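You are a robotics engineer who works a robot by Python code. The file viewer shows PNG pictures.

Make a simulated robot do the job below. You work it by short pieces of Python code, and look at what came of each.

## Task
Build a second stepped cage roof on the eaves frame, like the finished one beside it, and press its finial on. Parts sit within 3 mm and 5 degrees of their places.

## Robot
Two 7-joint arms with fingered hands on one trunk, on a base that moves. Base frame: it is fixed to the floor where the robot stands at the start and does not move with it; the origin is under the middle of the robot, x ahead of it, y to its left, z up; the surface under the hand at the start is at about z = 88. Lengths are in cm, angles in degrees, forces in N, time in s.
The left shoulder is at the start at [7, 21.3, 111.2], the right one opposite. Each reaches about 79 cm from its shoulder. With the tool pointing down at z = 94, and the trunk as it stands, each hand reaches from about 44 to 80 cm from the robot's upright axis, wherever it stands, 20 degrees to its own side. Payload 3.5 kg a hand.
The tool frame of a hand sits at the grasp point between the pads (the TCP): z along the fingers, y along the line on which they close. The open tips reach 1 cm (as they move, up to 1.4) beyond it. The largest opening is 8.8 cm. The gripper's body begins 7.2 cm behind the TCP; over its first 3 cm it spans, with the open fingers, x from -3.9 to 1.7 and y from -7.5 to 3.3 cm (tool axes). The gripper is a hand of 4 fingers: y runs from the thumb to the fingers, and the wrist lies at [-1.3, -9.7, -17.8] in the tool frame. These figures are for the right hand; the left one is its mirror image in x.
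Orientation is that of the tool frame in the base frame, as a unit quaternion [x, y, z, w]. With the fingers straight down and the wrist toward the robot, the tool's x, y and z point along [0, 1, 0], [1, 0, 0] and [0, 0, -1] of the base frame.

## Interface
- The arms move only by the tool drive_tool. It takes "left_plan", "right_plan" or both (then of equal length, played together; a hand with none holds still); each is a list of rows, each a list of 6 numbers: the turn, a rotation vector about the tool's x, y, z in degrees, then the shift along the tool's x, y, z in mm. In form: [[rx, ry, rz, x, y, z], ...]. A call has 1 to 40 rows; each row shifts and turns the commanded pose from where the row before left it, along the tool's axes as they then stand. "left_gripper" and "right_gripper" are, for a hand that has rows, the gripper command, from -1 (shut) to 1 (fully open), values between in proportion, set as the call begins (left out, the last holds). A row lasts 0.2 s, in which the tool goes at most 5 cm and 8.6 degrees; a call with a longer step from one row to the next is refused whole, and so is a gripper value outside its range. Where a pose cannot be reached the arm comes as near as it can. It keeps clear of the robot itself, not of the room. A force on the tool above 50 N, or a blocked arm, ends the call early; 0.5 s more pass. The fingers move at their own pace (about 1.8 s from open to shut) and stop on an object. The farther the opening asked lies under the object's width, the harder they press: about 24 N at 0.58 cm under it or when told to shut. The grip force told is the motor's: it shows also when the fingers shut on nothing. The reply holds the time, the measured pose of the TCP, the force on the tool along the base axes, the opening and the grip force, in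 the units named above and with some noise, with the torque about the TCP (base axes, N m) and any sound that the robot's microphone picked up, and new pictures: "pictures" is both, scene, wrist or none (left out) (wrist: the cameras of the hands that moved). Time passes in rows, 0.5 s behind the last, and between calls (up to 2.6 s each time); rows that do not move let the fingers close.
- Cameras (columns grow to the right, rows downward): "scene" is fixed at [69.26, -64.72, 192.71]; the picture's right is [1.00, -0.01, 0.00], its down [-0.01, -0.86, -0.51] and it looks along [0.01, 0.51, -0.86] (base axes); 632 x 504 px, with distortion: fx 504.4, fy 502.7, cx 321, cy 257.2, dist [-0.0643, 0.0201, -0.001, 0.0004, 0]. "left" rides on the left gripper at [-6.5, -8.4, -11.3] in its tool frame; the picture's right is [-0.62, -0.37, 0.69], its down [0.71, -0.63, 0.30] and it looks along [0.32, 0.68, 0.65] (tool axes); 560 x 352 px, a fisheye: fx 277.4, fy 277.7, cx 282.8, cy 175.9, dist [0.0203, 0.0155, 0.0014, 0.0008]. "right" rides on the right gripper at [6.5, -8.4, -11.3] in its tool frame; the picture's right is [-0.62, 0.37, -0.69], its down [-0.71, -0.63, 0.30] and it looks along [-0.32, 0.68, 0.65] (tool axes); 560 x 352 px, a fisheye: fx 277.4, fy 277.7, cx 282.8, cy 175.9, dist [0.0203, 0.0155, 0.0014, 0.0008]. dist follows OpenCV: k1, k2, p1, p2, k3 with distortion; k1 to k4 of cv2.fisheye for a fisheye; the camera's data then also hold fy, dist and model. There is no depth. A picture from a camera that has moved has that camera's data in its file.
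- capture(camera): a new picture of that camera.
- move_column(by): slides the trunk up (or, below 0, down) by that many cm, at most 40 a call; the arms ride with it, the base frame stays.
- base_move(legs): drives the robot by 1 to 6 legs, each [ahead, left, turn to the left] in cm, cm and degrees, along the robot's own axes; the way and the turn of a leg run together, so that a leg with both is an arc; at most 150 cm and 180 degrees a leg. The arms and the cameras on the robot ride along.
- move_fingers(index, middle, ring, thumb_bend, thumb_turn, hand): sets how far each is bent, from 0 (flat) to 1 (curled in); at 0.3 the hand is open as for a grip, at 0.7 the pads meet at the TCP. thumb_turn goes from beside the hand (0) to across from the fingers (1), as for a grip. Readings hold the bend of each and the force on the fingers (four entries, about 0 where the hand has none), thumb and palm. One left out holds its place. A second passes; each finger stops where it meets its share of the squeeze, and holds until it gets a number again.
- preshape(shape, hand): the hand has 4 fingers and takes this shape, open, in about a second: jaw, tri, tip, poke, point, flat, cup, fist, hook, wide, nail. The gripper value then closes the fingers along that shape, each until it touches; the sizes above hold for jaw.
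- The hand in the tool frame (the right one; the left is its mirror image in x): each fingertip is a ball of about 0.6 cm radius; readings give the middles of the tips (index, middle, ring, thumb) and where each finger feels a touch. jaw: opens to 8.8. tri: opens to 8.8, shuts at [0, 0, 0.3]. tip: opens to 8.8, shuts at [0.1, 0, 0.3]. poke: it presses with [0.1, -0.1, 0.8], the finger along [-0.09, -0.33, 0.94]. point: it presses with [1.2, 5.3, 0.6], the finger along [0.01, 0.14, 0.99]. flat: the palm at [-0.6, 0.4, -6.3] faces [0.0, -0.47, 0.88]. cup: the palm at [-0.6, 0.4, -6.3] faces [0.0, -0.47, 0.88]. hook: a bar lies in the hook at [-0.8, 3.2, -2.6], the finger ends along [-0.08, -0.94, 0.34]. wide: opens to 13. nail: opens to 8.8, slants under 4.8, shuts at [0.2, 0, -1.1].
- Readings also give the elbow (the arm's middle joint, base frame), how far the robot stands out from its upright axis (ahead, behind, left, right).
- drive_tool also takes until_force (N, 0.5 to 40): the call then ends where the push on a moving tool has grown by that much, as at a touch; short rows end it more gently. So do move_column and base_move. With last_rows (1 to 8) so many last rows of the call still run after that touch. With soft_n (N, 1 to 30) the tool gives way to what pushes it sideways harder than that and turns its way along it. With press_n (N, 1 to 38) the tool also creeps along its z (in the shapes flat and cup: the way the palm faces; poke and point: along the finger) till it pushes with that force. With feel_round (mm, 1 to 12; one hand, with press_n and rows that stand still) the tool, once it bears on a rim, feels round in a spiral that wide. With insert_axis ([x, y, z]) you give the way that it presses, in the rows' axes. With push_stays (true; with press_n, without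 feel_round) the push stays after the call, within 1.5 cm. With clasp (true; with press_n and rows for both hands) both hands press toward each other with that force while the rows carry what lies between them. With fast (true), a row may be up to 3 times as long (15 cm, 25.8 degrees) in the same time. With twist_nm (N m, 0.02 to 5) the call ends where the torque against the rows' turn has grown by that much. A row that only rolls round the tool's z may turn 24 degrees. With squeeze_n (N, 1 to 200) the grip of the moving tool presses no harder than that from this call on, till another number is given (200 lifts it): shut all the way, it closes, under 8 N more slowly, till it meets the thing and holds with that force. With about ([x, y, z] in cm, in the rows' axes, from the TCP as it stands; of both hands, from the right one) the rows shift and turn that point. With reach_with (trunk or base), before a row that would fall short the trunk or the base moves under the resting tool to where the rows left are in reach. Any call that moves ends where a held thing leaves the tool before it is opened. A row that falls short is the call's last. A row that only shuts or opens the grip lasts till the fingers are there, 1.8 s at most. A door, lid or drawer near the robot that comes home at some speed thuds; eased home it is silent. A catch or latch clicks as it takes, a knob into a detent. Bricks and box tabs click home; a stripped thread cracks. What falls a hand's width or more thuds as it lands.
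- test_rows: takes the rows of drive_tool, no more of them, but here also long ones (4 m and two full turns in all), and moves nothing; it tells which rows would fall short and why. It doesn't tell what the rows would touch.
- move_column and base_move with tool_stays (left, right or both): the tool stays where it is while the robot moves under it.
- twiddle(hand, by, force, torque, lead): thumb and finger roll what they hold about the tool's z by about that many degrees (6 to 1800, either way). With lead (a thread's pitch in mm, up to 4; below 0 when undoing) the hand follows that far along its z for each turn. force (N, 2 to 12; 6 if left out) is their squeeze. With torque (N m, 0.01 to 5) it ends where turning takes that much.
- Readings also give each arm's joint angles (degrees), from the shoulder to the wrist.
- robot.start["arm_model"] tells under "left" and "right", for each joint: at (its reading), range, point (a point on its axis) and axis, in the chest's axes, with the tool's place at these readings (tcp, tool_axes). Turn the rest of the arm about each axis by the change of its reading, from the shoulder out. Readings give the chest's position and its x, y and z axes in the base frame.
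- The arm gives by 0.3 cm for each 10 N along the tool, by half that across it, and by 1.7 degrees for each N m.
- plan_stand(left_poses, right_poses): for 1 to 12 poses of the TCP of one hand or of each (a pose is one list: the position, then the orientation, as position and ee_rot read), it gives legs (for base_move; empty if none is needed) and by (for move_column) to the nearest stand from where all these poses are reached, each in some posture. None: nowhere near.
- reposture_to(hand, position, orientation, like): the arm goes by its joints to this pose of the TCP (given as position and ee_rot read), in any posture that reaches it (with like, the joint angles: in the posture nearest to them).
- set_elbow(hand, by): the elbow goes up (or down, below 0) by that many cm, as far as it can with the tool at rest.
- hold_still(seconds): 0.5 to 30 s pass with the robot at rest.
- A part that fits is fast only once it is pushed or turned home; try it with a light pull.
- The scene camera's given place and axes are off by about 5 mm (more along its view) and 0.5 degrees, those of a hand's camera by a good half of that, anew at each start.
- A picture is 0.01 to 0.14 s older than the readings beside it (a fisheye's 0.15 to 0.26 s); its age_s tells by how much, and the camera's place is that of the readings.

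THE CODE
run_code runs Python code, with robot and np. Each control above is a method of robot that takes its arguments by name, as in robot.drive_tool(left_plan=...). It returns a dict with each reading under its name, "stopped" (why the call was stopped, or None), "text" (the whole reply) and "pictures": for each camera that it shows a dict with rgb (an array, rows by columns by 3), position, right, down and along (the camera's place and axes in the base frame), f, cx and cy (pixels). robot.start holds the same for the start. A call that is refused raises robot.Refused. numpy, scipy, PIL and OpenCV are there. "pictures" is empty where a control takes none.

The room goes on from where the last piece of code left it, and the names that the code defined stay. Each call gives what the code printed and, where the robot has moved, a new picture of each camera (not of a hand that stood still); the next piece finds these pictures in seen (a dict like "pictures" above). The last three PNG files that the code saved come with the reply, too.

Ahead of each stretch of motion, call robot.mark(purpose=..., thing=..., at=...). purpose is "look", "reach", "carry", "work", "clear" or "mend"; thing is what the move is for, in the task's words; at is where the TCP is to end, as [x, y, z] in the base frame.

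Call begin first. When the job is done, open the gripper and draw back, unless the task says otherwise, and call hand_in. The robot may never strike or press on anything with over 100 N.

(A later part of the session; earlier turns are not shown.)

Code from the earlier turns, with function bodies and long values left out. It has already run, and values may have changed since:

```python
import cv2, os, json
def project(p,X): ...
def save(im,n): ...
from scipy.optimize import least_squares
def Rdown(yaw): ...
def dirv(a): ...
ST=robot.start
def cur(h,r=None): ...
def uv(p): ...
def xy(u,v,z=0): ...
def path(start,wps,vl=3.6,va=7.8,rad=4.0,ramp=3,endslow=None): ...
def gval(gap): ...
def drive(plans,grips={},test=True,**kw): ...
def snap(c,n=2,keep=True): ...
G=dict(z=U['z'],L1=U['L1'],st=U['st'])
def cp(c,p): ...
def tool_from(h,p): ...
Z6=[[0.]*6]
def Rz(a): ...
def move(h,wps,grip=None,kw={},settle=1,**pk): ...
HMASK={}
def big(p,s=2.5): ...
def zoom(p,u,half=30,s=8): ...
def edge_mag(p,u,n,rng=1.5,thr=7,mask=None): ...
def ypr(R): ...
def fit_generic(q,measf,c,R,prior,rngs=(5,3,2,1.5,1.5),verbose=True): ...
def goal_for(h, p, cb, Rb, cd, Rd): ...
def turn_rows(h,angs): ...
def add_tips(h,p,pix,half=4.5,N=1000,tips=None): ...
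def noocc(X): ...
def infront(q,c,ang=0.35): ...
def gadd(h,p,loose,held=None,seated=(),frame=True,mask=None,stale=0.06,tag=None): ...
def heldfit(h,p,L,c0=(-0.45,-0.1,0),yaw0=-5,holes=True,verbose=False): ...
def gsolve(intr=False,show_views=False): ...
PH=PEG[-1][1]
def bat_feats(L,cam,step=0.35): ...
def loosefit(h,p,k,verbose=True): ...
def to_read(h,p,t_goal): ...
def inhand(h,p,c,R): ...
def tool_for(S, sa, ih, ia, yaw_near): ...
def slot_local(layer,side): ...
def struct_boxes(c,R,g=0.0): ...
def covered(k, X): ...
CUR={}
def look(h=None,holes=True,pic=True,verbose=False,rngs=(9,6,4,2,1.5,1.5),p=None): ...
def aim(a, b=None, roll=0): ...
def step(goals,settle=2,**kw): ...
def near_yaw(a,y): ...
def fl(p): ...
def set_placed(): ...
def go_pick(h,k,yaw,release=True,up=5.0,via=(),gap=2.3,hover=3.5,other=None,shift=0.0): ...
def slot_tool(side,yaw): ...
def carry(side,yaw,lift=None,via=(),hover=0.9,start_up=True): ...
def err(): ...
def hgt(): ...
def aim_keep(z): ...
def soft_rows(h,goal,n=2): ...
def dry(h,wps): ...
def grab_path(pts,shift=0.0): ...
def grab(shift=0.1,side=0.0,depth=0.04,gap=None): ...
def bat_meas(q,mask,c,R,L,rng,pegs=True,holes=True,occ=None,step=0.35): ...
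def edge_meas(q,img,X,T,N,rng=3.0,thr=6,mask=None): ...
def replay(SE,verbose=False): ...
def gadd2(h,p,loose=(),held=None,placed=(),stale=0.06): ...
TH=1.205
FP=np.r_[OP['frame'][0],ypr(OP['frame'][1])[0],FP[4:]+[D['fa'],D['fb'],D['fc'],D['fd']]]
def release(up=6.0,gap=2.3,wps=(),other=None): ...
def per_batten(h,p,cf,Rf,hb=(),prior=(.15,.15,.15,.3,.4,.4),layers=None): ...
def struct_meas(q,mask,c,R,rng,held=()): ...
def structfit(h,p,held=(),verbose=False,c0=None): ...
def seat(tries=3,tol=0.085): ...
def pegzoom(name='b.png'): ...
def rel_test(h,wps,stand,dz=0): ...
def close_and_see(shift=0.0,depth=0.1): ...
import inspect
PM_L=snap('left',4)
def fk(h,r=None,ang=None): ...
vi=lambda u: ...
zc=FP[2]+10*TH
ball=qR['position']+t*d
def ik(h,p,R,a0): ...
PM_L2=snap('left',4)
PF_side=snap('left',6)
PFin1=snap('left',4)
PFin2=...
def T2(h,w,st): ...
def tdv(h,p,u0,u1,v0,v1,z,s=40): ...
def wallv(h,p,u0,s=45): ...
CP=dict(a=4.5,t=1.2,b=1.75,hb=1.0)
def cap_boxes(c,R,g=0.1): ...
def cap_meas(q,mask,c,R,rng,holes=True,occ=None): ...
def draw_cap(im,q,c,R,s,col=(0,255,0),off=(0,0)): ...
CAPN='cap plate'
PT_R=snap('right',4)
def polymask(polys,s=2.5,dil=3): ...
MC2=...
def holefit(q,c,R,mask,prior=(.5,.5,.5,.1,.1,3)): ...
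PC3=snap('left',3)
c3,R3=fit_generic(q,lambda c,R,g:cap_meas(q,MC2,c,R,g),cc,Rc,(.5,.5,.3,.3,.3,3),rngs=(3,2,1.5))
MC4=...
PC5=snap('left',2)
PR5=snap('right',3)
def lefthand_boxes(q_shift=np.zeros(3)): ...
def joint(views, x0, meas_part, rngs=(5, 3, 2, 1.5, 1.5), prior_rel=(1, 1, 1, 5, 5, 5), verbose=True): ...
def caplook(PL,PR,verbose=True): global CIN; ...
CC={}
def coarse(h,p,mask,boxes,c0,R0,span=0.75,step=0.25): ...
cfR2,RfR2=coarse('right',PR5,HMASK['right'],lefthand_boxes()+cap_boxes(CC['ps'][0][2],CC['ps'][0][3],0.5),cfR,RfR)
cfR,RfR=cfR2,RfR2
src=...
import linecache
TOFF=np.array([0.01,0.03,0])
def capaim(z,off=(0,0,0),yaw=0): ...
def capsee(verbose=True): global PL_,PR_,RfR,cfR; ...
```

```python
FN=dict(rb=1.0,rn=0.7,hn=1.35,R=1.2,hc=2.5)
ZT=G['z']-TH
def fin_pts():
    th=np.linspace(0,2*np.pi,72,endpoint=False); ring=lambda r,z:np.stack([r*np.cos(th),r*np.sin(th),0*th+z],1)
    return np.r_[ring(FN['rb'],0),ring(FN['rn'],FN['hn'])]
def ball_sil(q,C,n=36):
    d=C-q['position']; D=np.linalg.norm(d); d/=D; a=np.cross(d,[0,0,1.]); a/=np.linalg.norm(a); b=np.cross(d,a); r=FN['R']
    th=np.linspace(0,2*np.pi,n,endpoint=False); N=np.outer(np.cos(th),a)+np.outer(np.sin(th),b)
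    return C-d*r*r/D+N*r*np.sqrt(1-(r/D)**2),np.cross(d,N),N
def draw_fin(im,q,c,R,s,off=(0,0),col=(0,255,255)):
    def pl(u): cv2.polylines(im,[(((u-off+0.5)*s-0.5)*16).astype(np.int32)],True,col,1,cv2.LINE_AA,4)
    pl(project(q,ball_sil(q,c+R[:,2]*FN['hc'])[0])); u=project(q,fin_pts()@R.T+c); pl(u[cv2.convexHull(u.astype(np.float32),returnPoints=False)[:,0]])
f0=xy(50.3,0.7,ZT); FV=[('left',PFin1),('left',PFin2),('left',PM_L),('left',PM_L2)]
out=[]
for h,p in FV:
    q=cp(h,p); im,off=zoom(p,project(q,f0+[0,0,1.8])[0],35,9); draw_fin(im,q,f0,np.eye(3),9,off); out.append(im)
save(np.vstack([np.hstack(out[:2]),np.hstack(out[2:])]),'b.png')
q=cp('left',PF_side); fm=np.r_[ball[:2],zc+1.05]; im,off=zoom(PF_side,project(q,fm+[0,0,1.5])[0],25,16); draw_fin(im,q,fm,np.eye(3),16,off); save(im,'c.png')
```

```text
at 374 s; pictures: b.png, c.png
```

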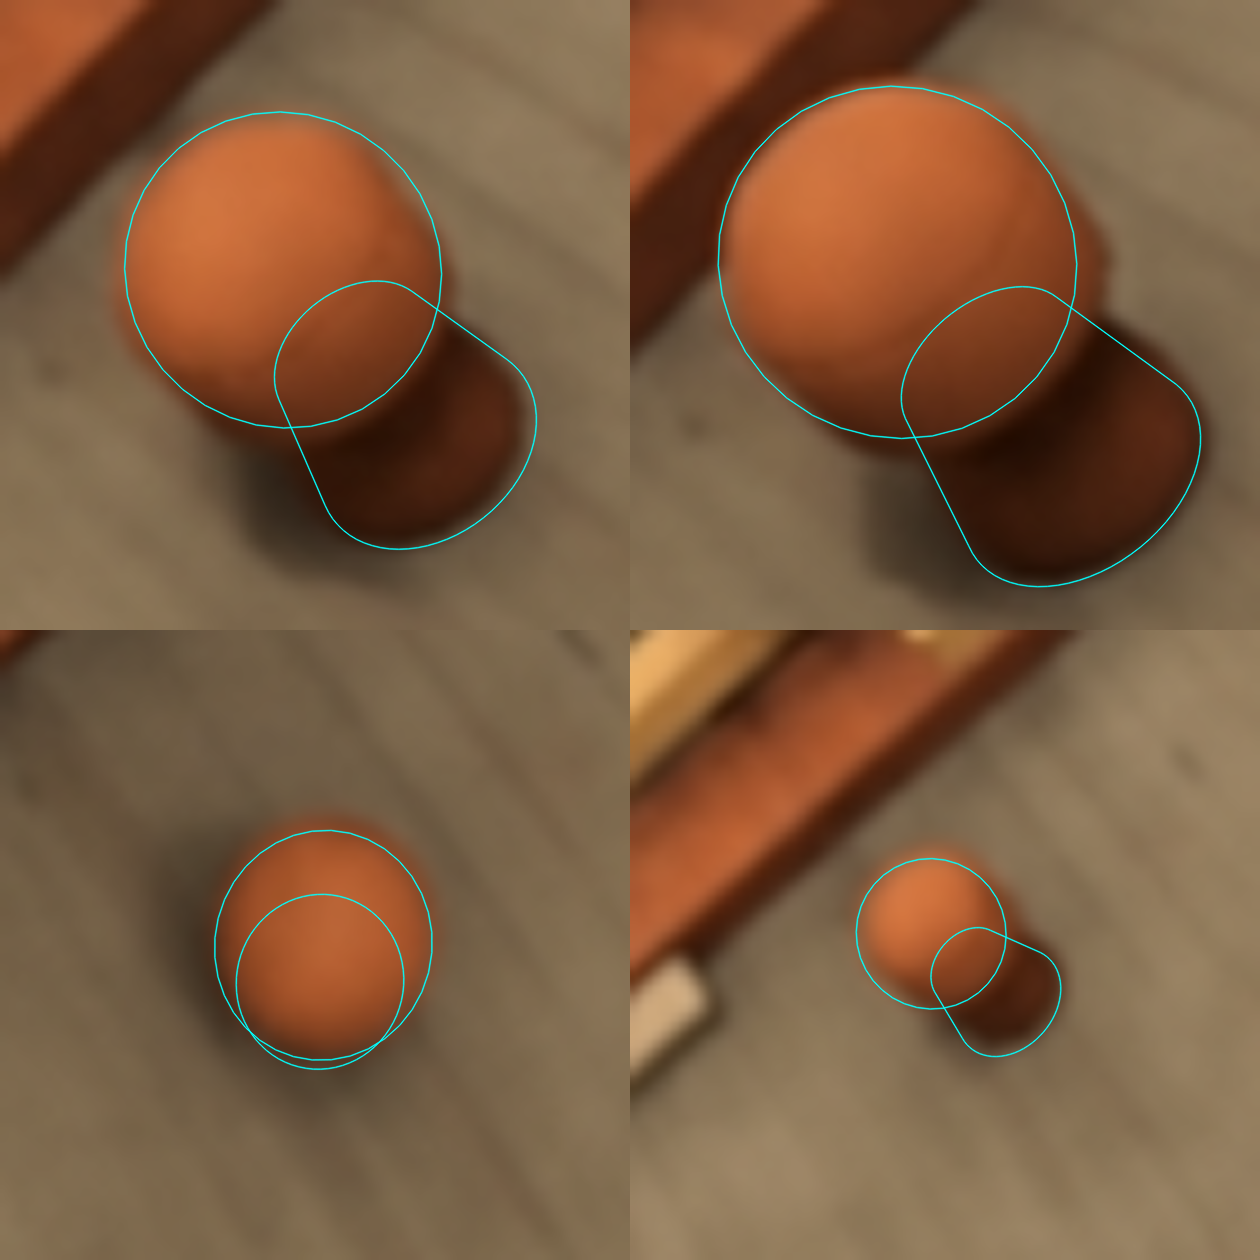

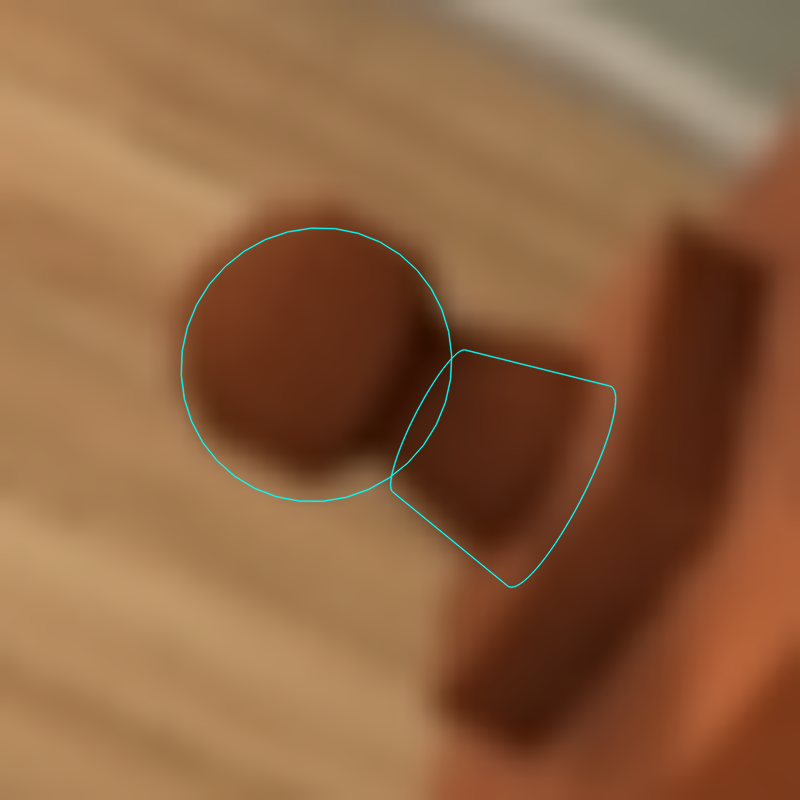

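```python
PRO=np.array([[1.0,0],[1.0,0.25],[0.7,1.35],[1.2,1.85],[1.2,2.7],[0.75,3.35],[0.2,3.62]])
TH_=np.linspace(0,2*np.pi,90,endpoint=False)
def lathe(pro,idx): return np.array([[i,w] for i in idx for w in TH_])
def lpts(pro,I):  # I: (profile index (fractional), angle)
    r=np.interp(I[:,0],np.arange(len(pro)),pro[:,0]); z=np.interp(I[:,0],np.arange(len(pro)),pro[:,1]); return np.stack([r*np.cos(I[:,1]),r*np.sin(I[:,1]),z],1)
def sil(q,pro,idx,c,R,ds=1.5):
    I=np.array([[i,w] for i in np.arange(idx[0],idx[-1]+1e-6,0.25) for w in TH_]); u=project(q,lpts(pro,I)@R.T+c)
    hl=cv2.convexHull(u.astype(np.float32),returnPoints=False)[:,0]; U_=u[np.r_[hl,hl[0]]]; s=np.r_[0,np.cumsum(np.linalg.norm(np.diff(U_,axis=0),axis=1))]
    ss=np.arange(0,s[-1],ds); it=lambda z:np.stack([np.interp(z%s[-1],s,U_[:,j]) for j in range(2)],1)
    t=it(ss+0.6)-it(ss-0.6); t/=np.linalg.norm(t,axis=1)[:,None]; n=np.stack([t[:,1],-t[:,0]],1); pu=it(ss); n*=np.sign(((pu-u.mean(0))*n).sum(1))[:,None]
    dd=u[None]-pu[:,None]; j=np.argmin(((dd*t[:,None]).sum(2))**2*0.1+((dd*n[:,None]).sum(2))**2*4,axis=1)
    return I[j],u[j],n,U_.astype(np.float32)
def fin_edges(q,mask,pro,c,R,rng,thr=4,occ=None):
    A=sil(q,pro,(0,2),c,R); Bq=sil(q,pro,(2,len(pro)-1),c,R); out=[]
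    for k,(a,b) in enumerate(((A,Bq),(Bq,A))):
        kp=np.array([cv2.pointPolygonTest(b[3],(float(x),float(y)),True)<-1.5 for x,y in a[1]])
        if occ is not None: kp&=~occ(lpts(pro,a[0])@R.T+c)
        if not kp.any(): continue
        ok,u=edge_mag(q,a[1][kp],a[2][kp],rng,thr,mask); out.append((a[0][kp][ok],u[ok],a[2][kp][ok],np.full(ok.sum(),k)))
    return [np.concatenate(a) for a in zip(*out)]
def draw_fin(im,q,c,R,s,off=(0,0),col=(0,255,255),pro=None):
    pro=PRO if pro is None else pro
    for idx in ((0,2),(2,len(pro)-1)): cv2.polylines(im,[(((sil(q,pro,idx,c,R)[3]-off+0.5)*s-0.5)*16).astype(np.int32)],True,col,1,cv2.LINE_AA,4)
VV=[(PFin1,f0),(PFin2,f0),(PF_side,fm+[0,0,0.2])]; qs=[cp('left',p) for p,_ in VV]
x=np.zeros(9+14); P0=PRO.copy()
for rng in (3,3,2,1.5,1.5):
    pro=P0+x[9:].reshape(7,2); ms=[fin_edges(q,None,pro,v[1]+x[3*i:3*i+3],np.eye(3),rng) for i,(q,v) in enumerate(zip(qs,VV))]
    def rs(x):
        pro=P0+x[9:].reshape(7,2)
        return np.concatenate([((project(q,lpts(pro,m[0])+v[1]+x[3*i:3*i+3])-m[1])*m[2]).sum(1)/0.3 for i,(q,v,m) in enumerate(zip(qs,VV,ms))])
    pri=np.r_[[.2,.2,.08]*2,[.4,.4,.4],[.1,.001],[.1,.1],[.1,.15]*5]
    so=least_squares(lambda x:np.r_[(lambda r:np.sign(r)*np.sqrt(np.log1p(r*r)))(rs(x)),x/pri],x); x=so.x
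PRO=P0+x[9:].reshape(7,2); print(PRO,x[:9],np.median(np.abs(rs(x)))*0.3)
out=[]
for i,(q,v) in enumerate(zip(qs,VV)):
    c=v[1]+x[3*i:3*i+3]; hf,s=(35,9) if i<2 else (21,15); im,off=zoom(v[0],project(q,c+[0,0,1.8])[0],hf,s); draw_fin(im,q,c,np.eye(3),s,off); out.append(im)
save(np.hstack(out),'b.png'); FPOS=f0+(x[:3]+x[3:6])/2; print(FPOS,uv(FPOS))
```

```text
[[ 0.989 -0.   ]
 [ 0.999  0.363]
 [ 0.727  1.426]
 [ 1.172  1.836]
 [ 1.167  2.827]
 [ 0.848  3.31 ]
 [ 0.218  3.605]] [ 0.077 -0.089 -0.036 -0.058  0.17   0.132  0.243 -0.664 -0.082] 0.07898161857277088
[48.799 12.293 89.126] [50.318  0.737]
at 374 s; pictures: b.png
```

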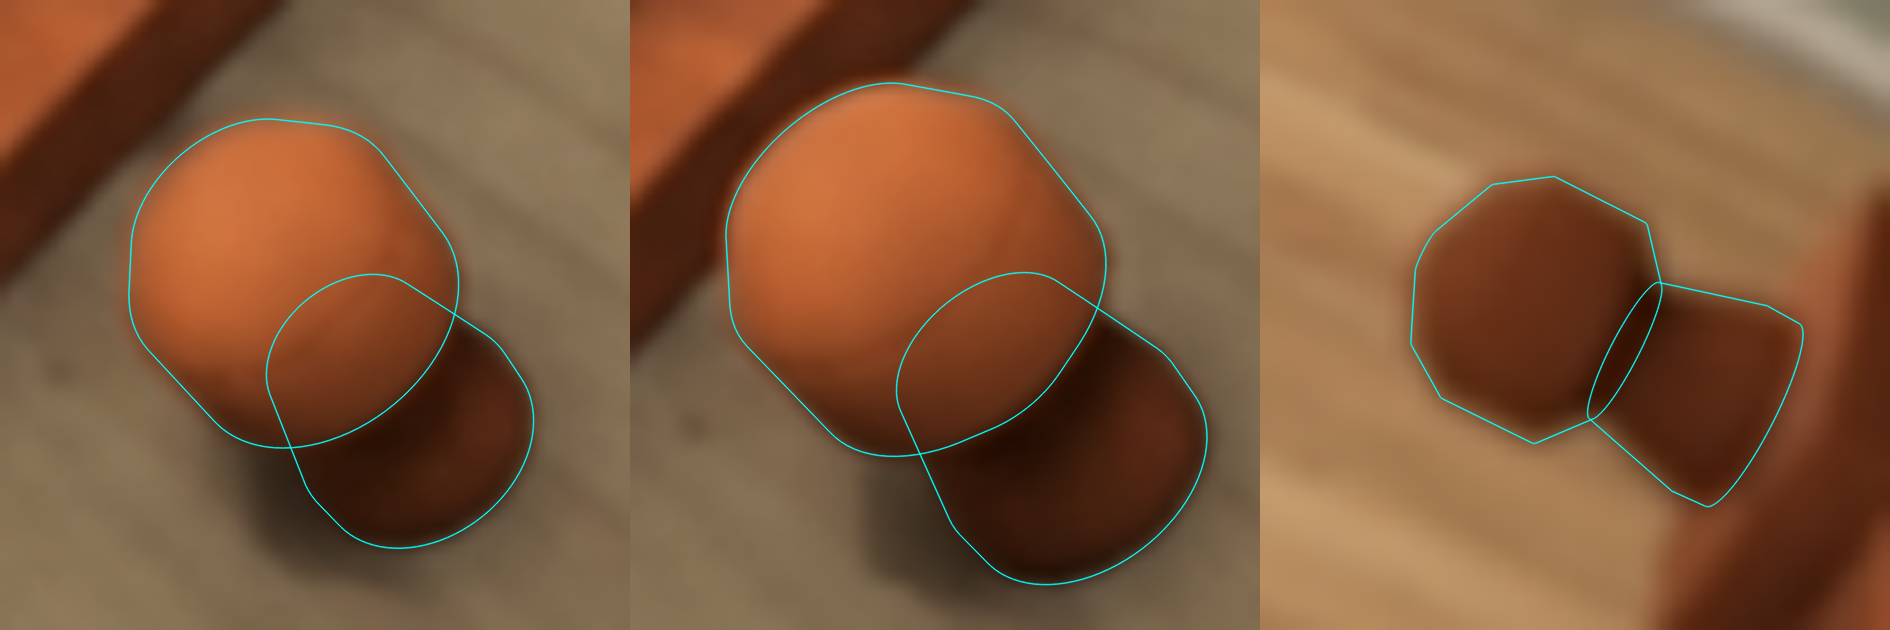

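```python
FINN='finial'
p0,R0=cur('left'); Ry_=Rdown(-77); gF=FPOS*[1,1,0]+[0,0,ZT+2.78]
wps=[(p0+[0,0,5],R0),(gF+[0,0,13],Ry_),(gF+[0,0,3.6],Ry_)]
print(dry('left',wps+[(gF,Ry_)]))
robot.mark(purpose='clear',thing=CAPN,at=fl(p0+[0,0,5]))
drive({'left':Z6},{'left':gval(4.3)},test=False)
robot.mark(purpose='reach',thing=FINN,at=fl(gF))
drive({'left':path(cur('left'),wps,rad=3.5,endslow=0.8)+Z6})
PF3=snap('left',3); PR6=snap('right',4); q=cp('left',PF3)
im=big(PF3); draw_fin(im,q,FPOS,np.eye(3),2.5); save(im,'a.png'); save(zoom(PR6,(205,60),60,9)[0],'b.png')
```

```text
every row is in reach
left t 375.3 p [ 59.8   -3.7  103.39] uv [ 57.345 -17.358] yaw -76.45 tilt [-0.395  0.415] F [-0.6, -0.5, 0.8] T [-0.02, 0.0, -0.02] gap 4.23 grip 0.0 ff [0.1, 0.0, 0.0, 0.1, 0.0, 0.1] stop None
left t 378.2 p [48.82 12.27 95.59] uv [50.333  0.71 ] yaw -76.67 tilt [ 0.04  -0.342] F [0.0, -0.4, 0.2] T [0.02, -0.01, 0.0] gap 4.28 grip 0.1 ff [0.1, 0.0, 0.0, 0.0, 0.1, 0.0] stop None
at 378 s; pictures: scene, left, a.png, b.png
```

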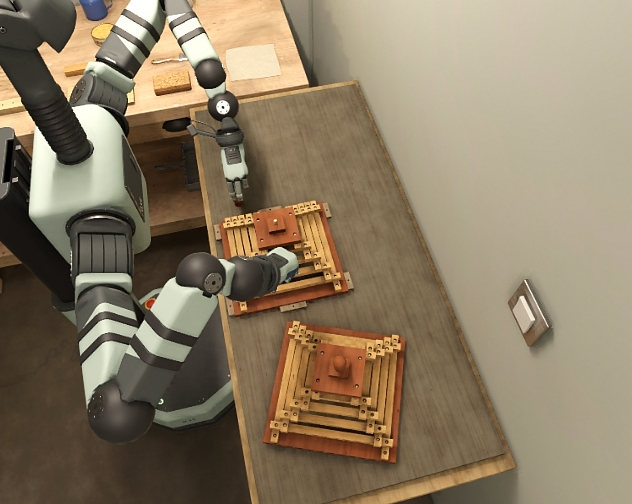

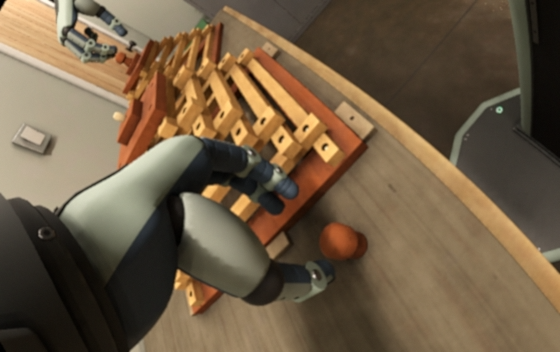

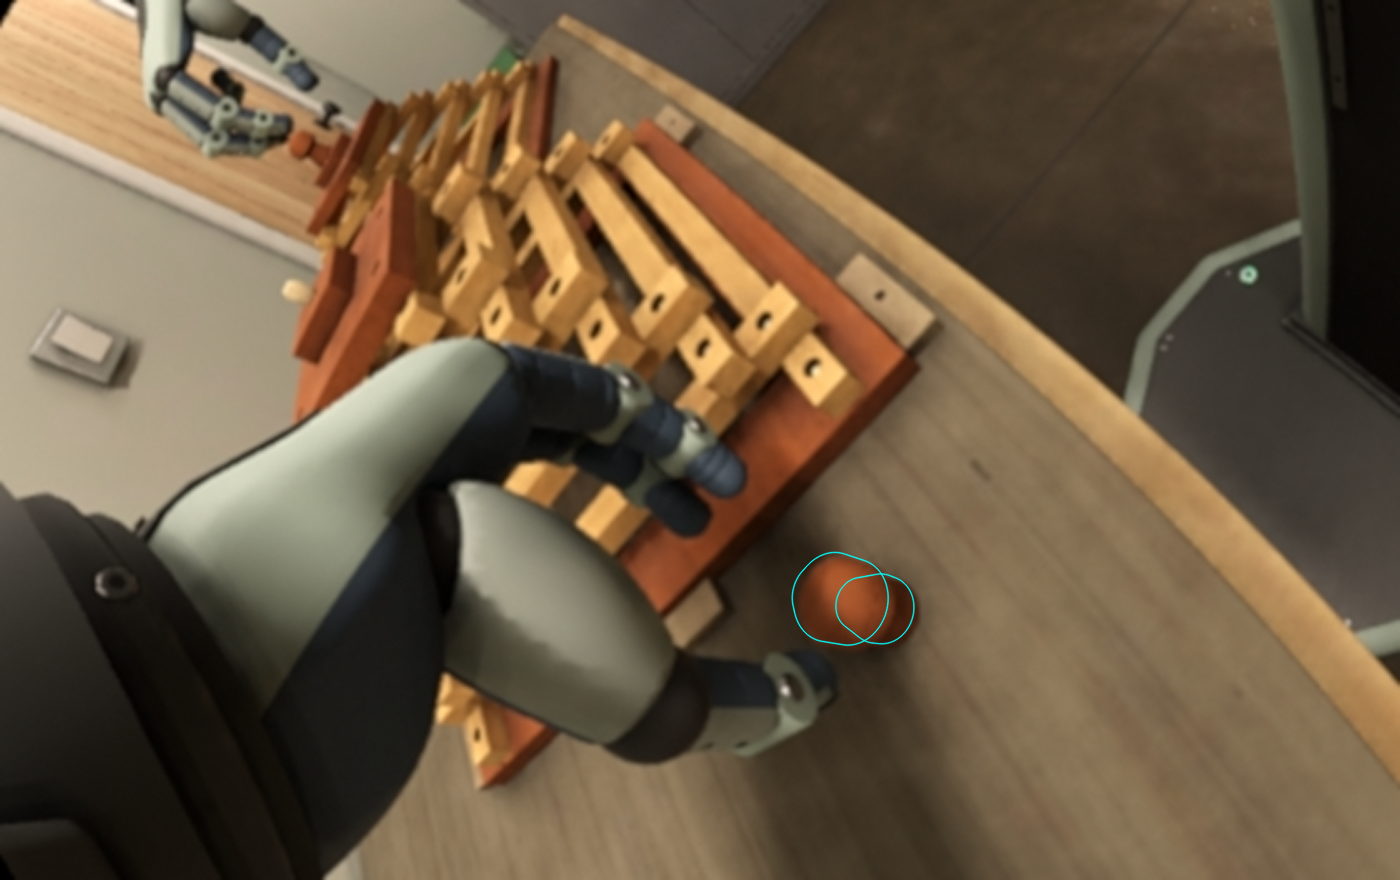

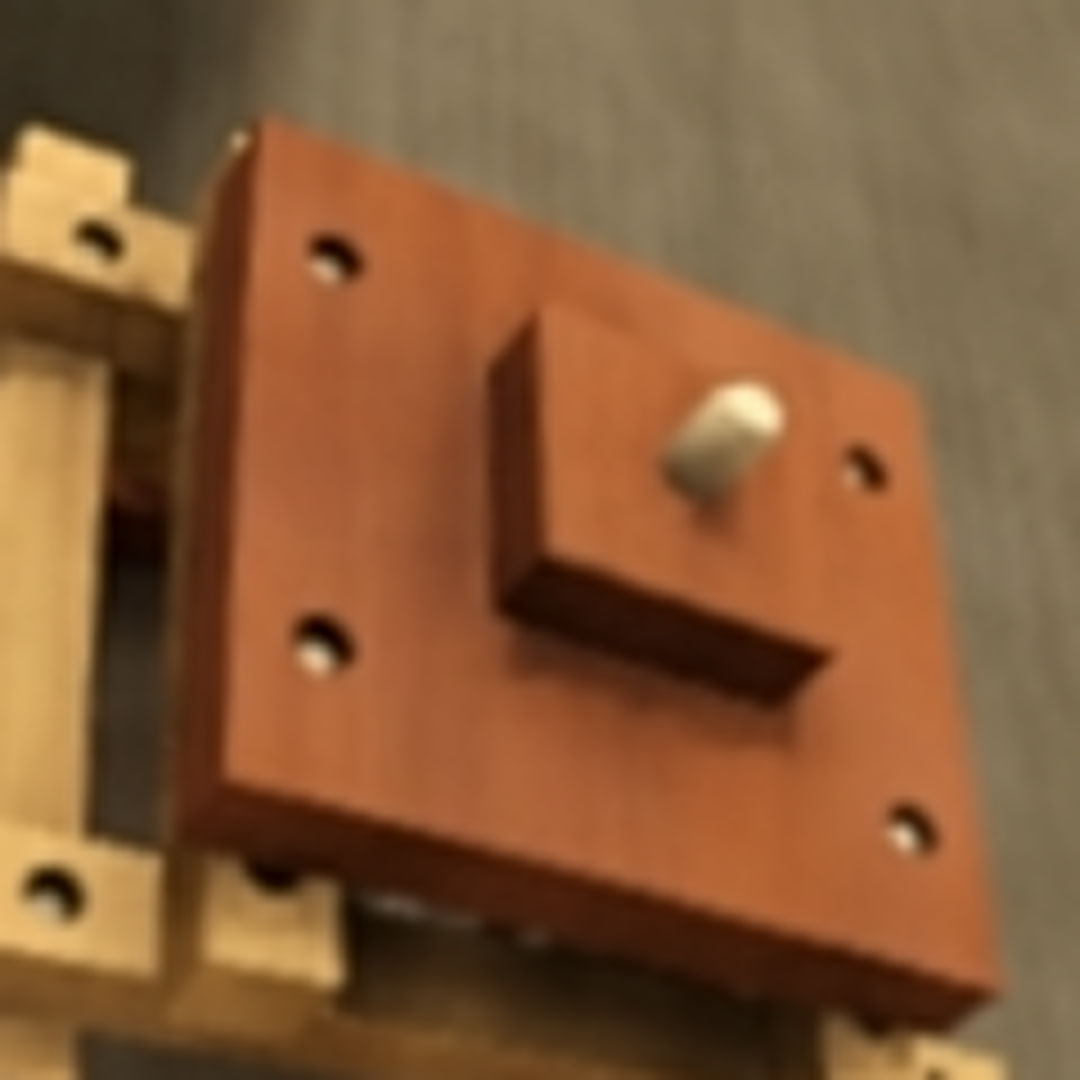

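```python
def fin_meas(q,mask,c,R,rng,occ=None,thr=4):
    I,u,n,K=fin_edges(q,mask,PRO,c,R,rng,thr,occ); return [lpts(PRO,I),u,n,np.full(len(u),0.8),K]
cfL,RfL=coarse('left',PF3,MC2,cap_boxes(FP[:3]+[0,0,10*TH],Rz(13),0.2),FP[:3],Rz(FP[3]),span=0.5); print('roof',cfL-FP[:3],ypr(RfL))
fz=cfL+RfL@(Rz(FP[3]).T@(FPOS-FP[:3])); fz[2]=(cfL+RfL@(Rz(FP[3]).T@(FPOS*[1,1,0]+[0,0,ZT]-FP[:3])))[2]
cF,RF=fit_generic(q,lambda c,R,g:fin_meas(q,MC2,c,R,g),fz,np.eye(3),(.4,.4,.04,.2,.2,.01),rngs=(4,3,2,1.5)); print(cF,fz)
im,off=zoom(PF3,project(q,cF+[0,0,1.8])[0],35,9); draw_fin(im,q,cF,RF,9,off); im1=im
# block and dowel
qr=cp('right',PR6); cfR,RfR=coarse('right',PR6,HMASK['right'],cap_boxes(cfR+[0,0,10*TH],RfR,0.3),cfR,RfR,span=0.6,step=0.3)
def nohole(q,m,c,R,g,occ=None):
    mm=cap_meas(q,m,c,R,g,False,occ); return [a[mm[4]!=3] for a in mm]
cK,RK=fit_generic(qr,lambda c,R,g:nohole(qr,HMASK['right'],c,R,g),cfR+RfR@[0,0,9*TH+CP['t']],RfR,(.2,.2,.02,.1,.1,1),rngs=(3,2,1.5)); print('cap in roof',RfR.T@(cK-cfR),ypr(RfR.T@RK))
DOW=np.array([[0.4,0],[0.4,0.95],[0.27,1.2]])
def draw_dow(im,q,c,R,s,off=(0,0),col=(255,255,0)):
    cv2.polylines(im,[(((sil(q,DOW,(0,2),c+R[:,2]*CP['hb'],R)[3]-off+0.5)*s-0.5)*16).astype(np.int32)],True,col,1,cv2.LINE_AA,4)
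im,off=zoom(PR6,project(qr,cK+[0,0,1])[0],35,9); draw_cap(im,qr,cK,RK,9,(0,255,255),off); draw_dow(im,qr,cK,RK,9,off); im2=im
cK2=cfL+RfL@(RfR.T@(cK-cfR)); im,off=zoom(PF3,project(q,cK2+[0,0,1])[0],35,9); draw_cap(im,q,cK2,RfL,9,(0,255,255),off); draw_dow(im,q,cK2,RfL,9,off); im3=im
q4=cp('left',PC3); im,off=zoom(PC3,project(q4,c3+[0,0,1])[0],35,9); draw_cap(im,q4,c3,R3,9,(0,255,255),off); draw_dow(im,q4,c3,R3,9,off)
save(np.vstack([np.hstack([im1,im2]),np.hstack([im3,im])]),'b.png')
```

```text
roof [ 0.141 -0.137 -0.28 ] [13.048 -0.454 -0.054]
   k0:n30 0.14/0.16 k1:n56 0.16/0.19
   x [-0.116  0.227  0.118 -0.057  0.375 -0.   ] sd [0.014 0.012 0.027 0.161 0.165 0.01 ]
[48.813 12.37  88.841] [48.929 12.143 88.722]
   k0:n52 -0.26/0.26 k1:n52 -0.08/0.08
   x [ 0.043  0.042 -0.092 -0.293  0.35  -0.913] sd [0.01  0.016 0.016 0.069 0.077 0.094]
cap in roof [ 0.043  0.042 11.953] [-0.914  0.347 -0.295]
at 378 s; pictures: b.png
```

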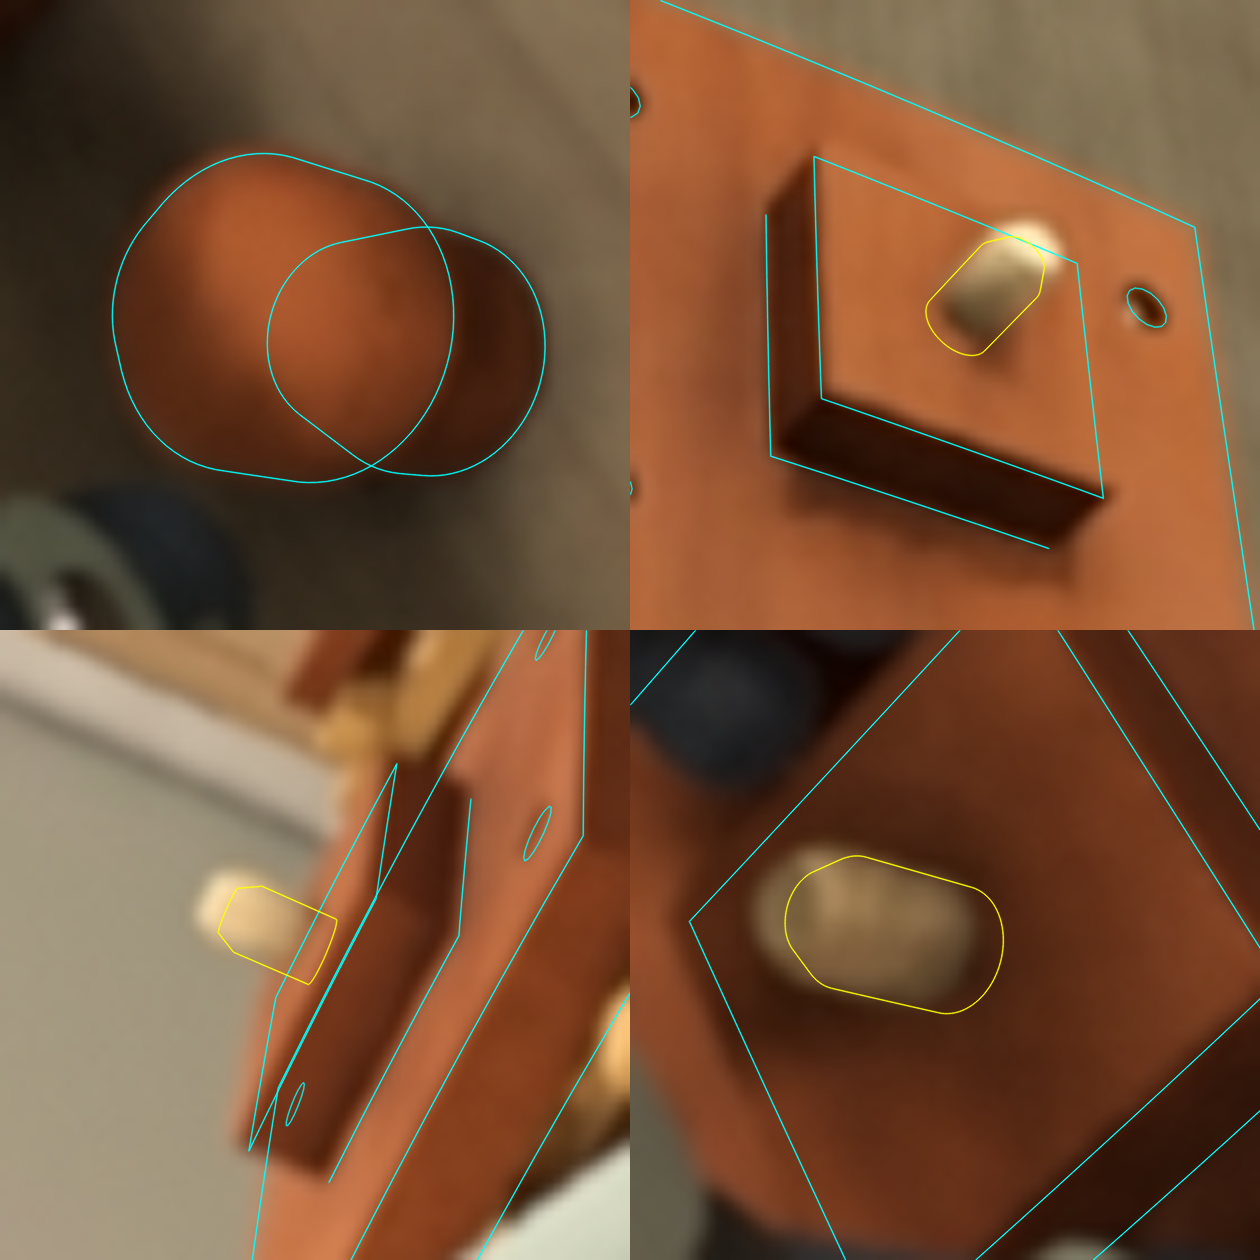

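```python
CP.update(hb=1.2,b=1.8); DOW=np.array([[0.4,0],[0.4,1.0],[0.28,1.22]])
yw=-77; g=to_read('left',PF3,cF+[0,0,2.76]+0.05*dirv(yw)); print(g)
r=move('left',[(g+[0,0,1.4],Rdown(yw)),(g,Rdown(yw))],vl=1.0,endslow=0.3,ramp=2,rad=0.5,settle=1,kw=dict(until_force=3))
PF4=snap('left',3); q=cp('left',PF4); t,Rt=tool_from('left',PF4)
c5,R5=fit_generic(q,lambda c,R,g:fin_meas(q,MC2,c,R,g),t-[0,0,2.76],np.eye(3),(.4,.4,.1,.3,.3,.01),rngs=(5,4,3,2,1.5)); print('finial base in tool',Rt.T@(c5-t))
im=big(PF4); draw_fin(im,q,c5,R5,2.5); save(im,'a.png')
rel=Rt.T@(c5-t)
if not r['stopped'] and np.hypot(*rel[:2])<0.35 and abs(rel[2]-2.76)<0.3:
    drive({'left':Z6*3},{'left':-1},squeeze_n=14,test=False); print(ST['left_fingertips'],ST.get('left_touch'))
    PF5=snap('left',3); save(zoom(PF5,(300,230),60,9)[0],'b.png')
```

```text
[48.845 12.264 91.604]
left t 380.4 p [48.67 12.24 91.52] uv [50.18   0.715] yaw -77.14 tilt [-0.127  0.101] F [0.6, 1.2, -1.0] T [0.0, -0.01, 0.0] gap 4.28 grip 0.0 ff [0.0, 0.1, 0.1, 0.1, 0.0, 0.0] stop None
   k0:n41 0.04/0.17 k1:n66 0.06/0.18
   x [-0.105  0.148  0.273 -0.089 -0.14  -0.   ] sd [0.013 0.011 0.022 0.195 0.21  0.01 ]
finial base in tool [-0.073 -0.178  2.486]
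left t 383.3 p [48.8  12.2  91.55] uv [50.298  0.646] yaw -77.14 tilt [-0.127  0.101] F [0.5, -0.4, 1.4] T [0.02, 0.02, -0.02] gap 1.56 grip 12.5 ff [7.1, 4.3, 0.0, 0.1, 10.9, 0.0] stop None
[[-0.63, 1.08, 0.34], [0.73, 1.21, 0.16], [2.05, -0.5, -5.36], [0.03, -1.91, 0.27]] [[-0.61, 0.82, 0.33], [0.64, 0.88, 0.19], None, [0.02, -1.36, 0.17]]
at 383 s; pictures: scene, left, a.png, b.png
```

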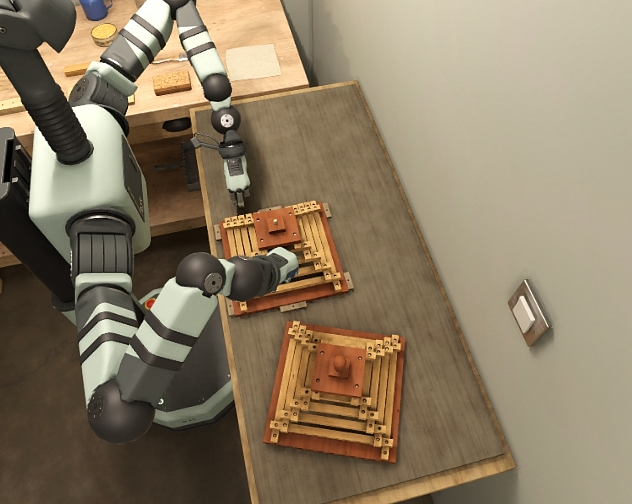

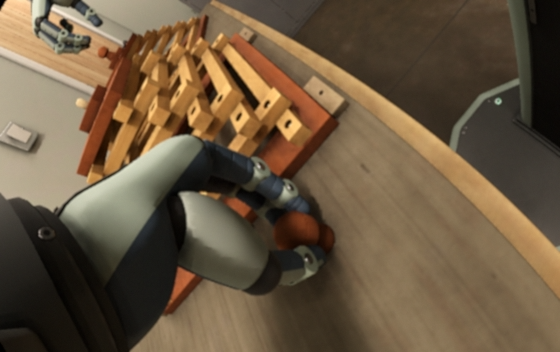

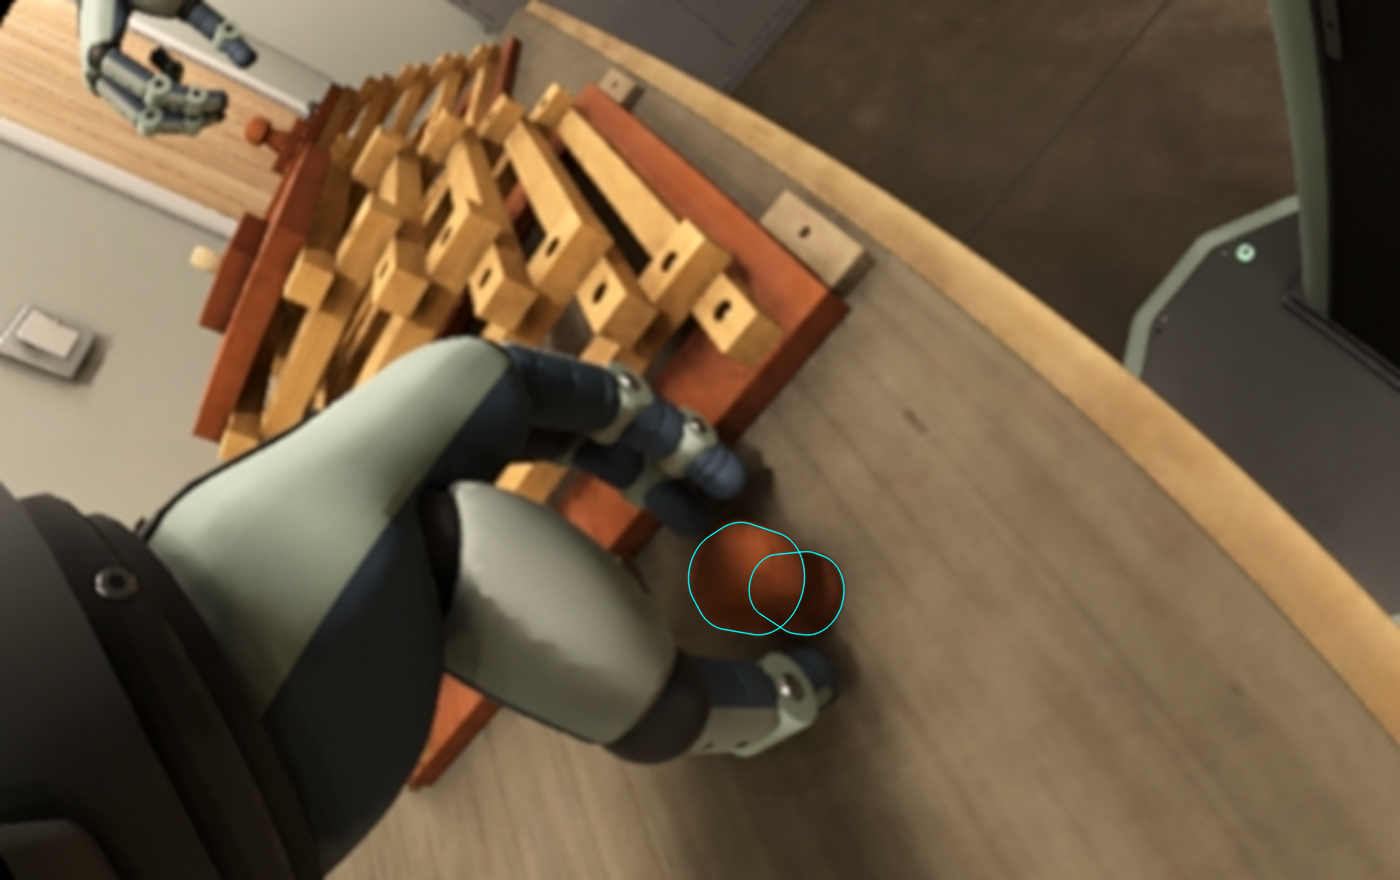

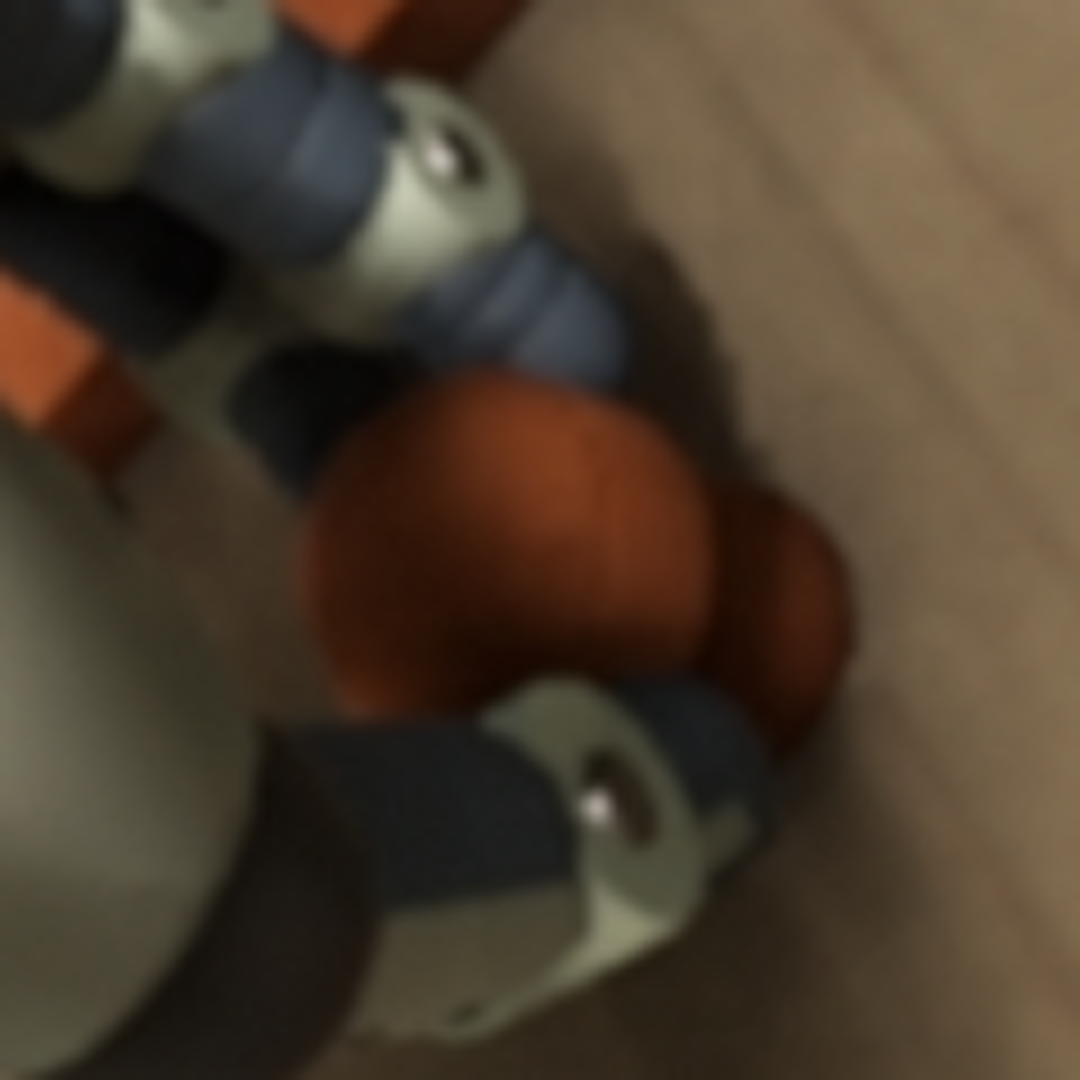

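```python
z2=lambda P:[((240+x/9)*2.5,(170+y/9)*2.5) for x,y in P]
MF=polymask([z2([(0,400),(150,560),(265,725),(485,705),(530,678),(690,675),(765,740),(775,820),(690,930),(470,1040),(0,1080)]),z2([(0,0),(270,0),(390,80),(520,170),(620,300),(625,370),(560,330),(400,320),(250,400),(150,370),(0,270)])],dil=1)|MC4&(np.arange(560)[None]<255)
q=cp('left',PF5); t,Rt=tool_from('left',PF5)
for pr in ((.4,.4,.03,.3,.3,.01),(.4,.4,.03,6,6,.01),(.4,.4,.3,6,6,.01)):
    c6,R6=fit_generic(q,lambda c,R,g:fin_meas(q,MF,c,R,g,thr=3),t+Rt@[-0.03,-0.25,2.55],np.eye(3),pr,rngs=(5,4,3,2,1.5)); print('base in tool',Rt.T@(c6-t),'axis',Rt.T@R6[:,2])
im,off=zoom(PF5,(300,230),60,9); draw_fin(im,q,c6,R6,9,off); m=fin_meas(q,MF,c6,R6,1.5,thr=3)
for u in m[1]: cv2.circle(im,tuple(int(a) for a in (u-off+0.5)*9),3,(255,255,0),-1)
save(im,'b.png'); print(t,c5,c6)
```

```text
k0:n30 -0.01/0.16 k1:n51 0.08/0.13
   x [ 0.2   -0.049  0.047  0.566 -0.283  0.   ] sd [0.012 0.013 0.021 0.211 0.209 0.01 ]
base in tool [ 0.154 -0.157  2.503] axis [-0.006  0.011 -1.   ]
   k0:n30 -0.01/0.13 k1:n51 0.04/0.11
   x [ 0.21  -0.039  0.032  1.171 -0.236  0.   ] sd [0.013 0.013 0.025 0.331 0.315 0.01 ]
base in tool [ 0.166 -0.165  2.518] axis [-0.008  0.021 -1.   ]
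   k0:n29 0.00/0.10 k1:n51 -0.01/0.14
   x [ 0.158  0.005  0.153  0.167 -1.197  0.   ] sd [0.023 0.022 0.052 0.469 0.483 0.01 ]
base in tool [ 0.125 -0.22   2.397] axis [-0.02   0.001 -1.   ]
[48.788 12.239 91.675] [48.626 12.401 89.116] [48.864 12.476 89.278]
at 383 s; pictures: b.png
```

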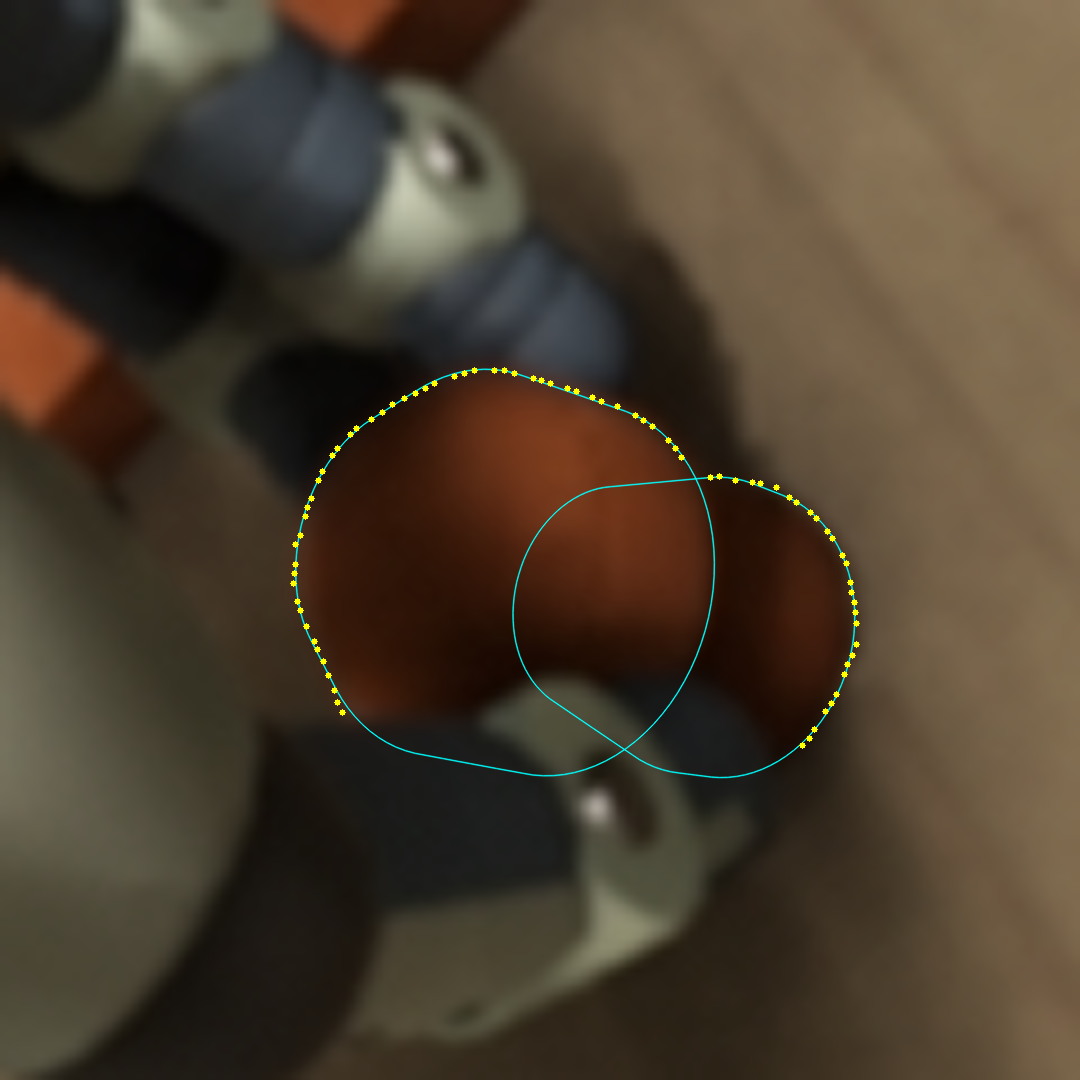

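```python
FIN=(np.array([0.15,-0.18,2.48]),Rt.T@np.eye(3))
ZB=9*TH+CP['t']+CP['hb']; Sd=FP[:3]+[-0.1,-0.05,ZB]
tR=Rdown(-77); tp=Sd-tR@FIN[0]; p0,R0=cur('left')
wps=[(np.r_[p0[:2],109],R0),(np.r_[tp[:2],112],tR),(tp+[0,0,1.22+1.1],tR)]
print(dry('left',wps))
robot.mark(purpose='carry',thing=FINN+' onto the dowel of the cap',at=fl(tp+[0,0,1.0]))
move('left',wps,rad=5.0,endslow=0.45,settle=1)
PF6=snap('left',3); PR7=snap('right',3); save(big(PF6),'a.png'); save(zoom(PR7,(225,45),45,12)[0],'b.png'); print(ST['left_fingertips'])
```

```text
every row is in reach
left t 387.4 p [ 60.05  -4.18 108.23] uv [ 57.478 -17.882] yaw -77.14 tilt [-0.013  0.114] F [0.0, 0.2, 0.8] T [-0.01, 0.0, -0.05] gap 1.64 grip 14.3 ff [8.2, 5.4, 0.0, 0.0, 12.9, 0.0] stop None
[[-0.67, 1.06, 0.32], [0.82, 1.21, 0.34], [2.04, -0.41, -5.55], [0.01, -1.79, 0.24]]
at 387 s; pictures: scene, left, a.png, b.png
```

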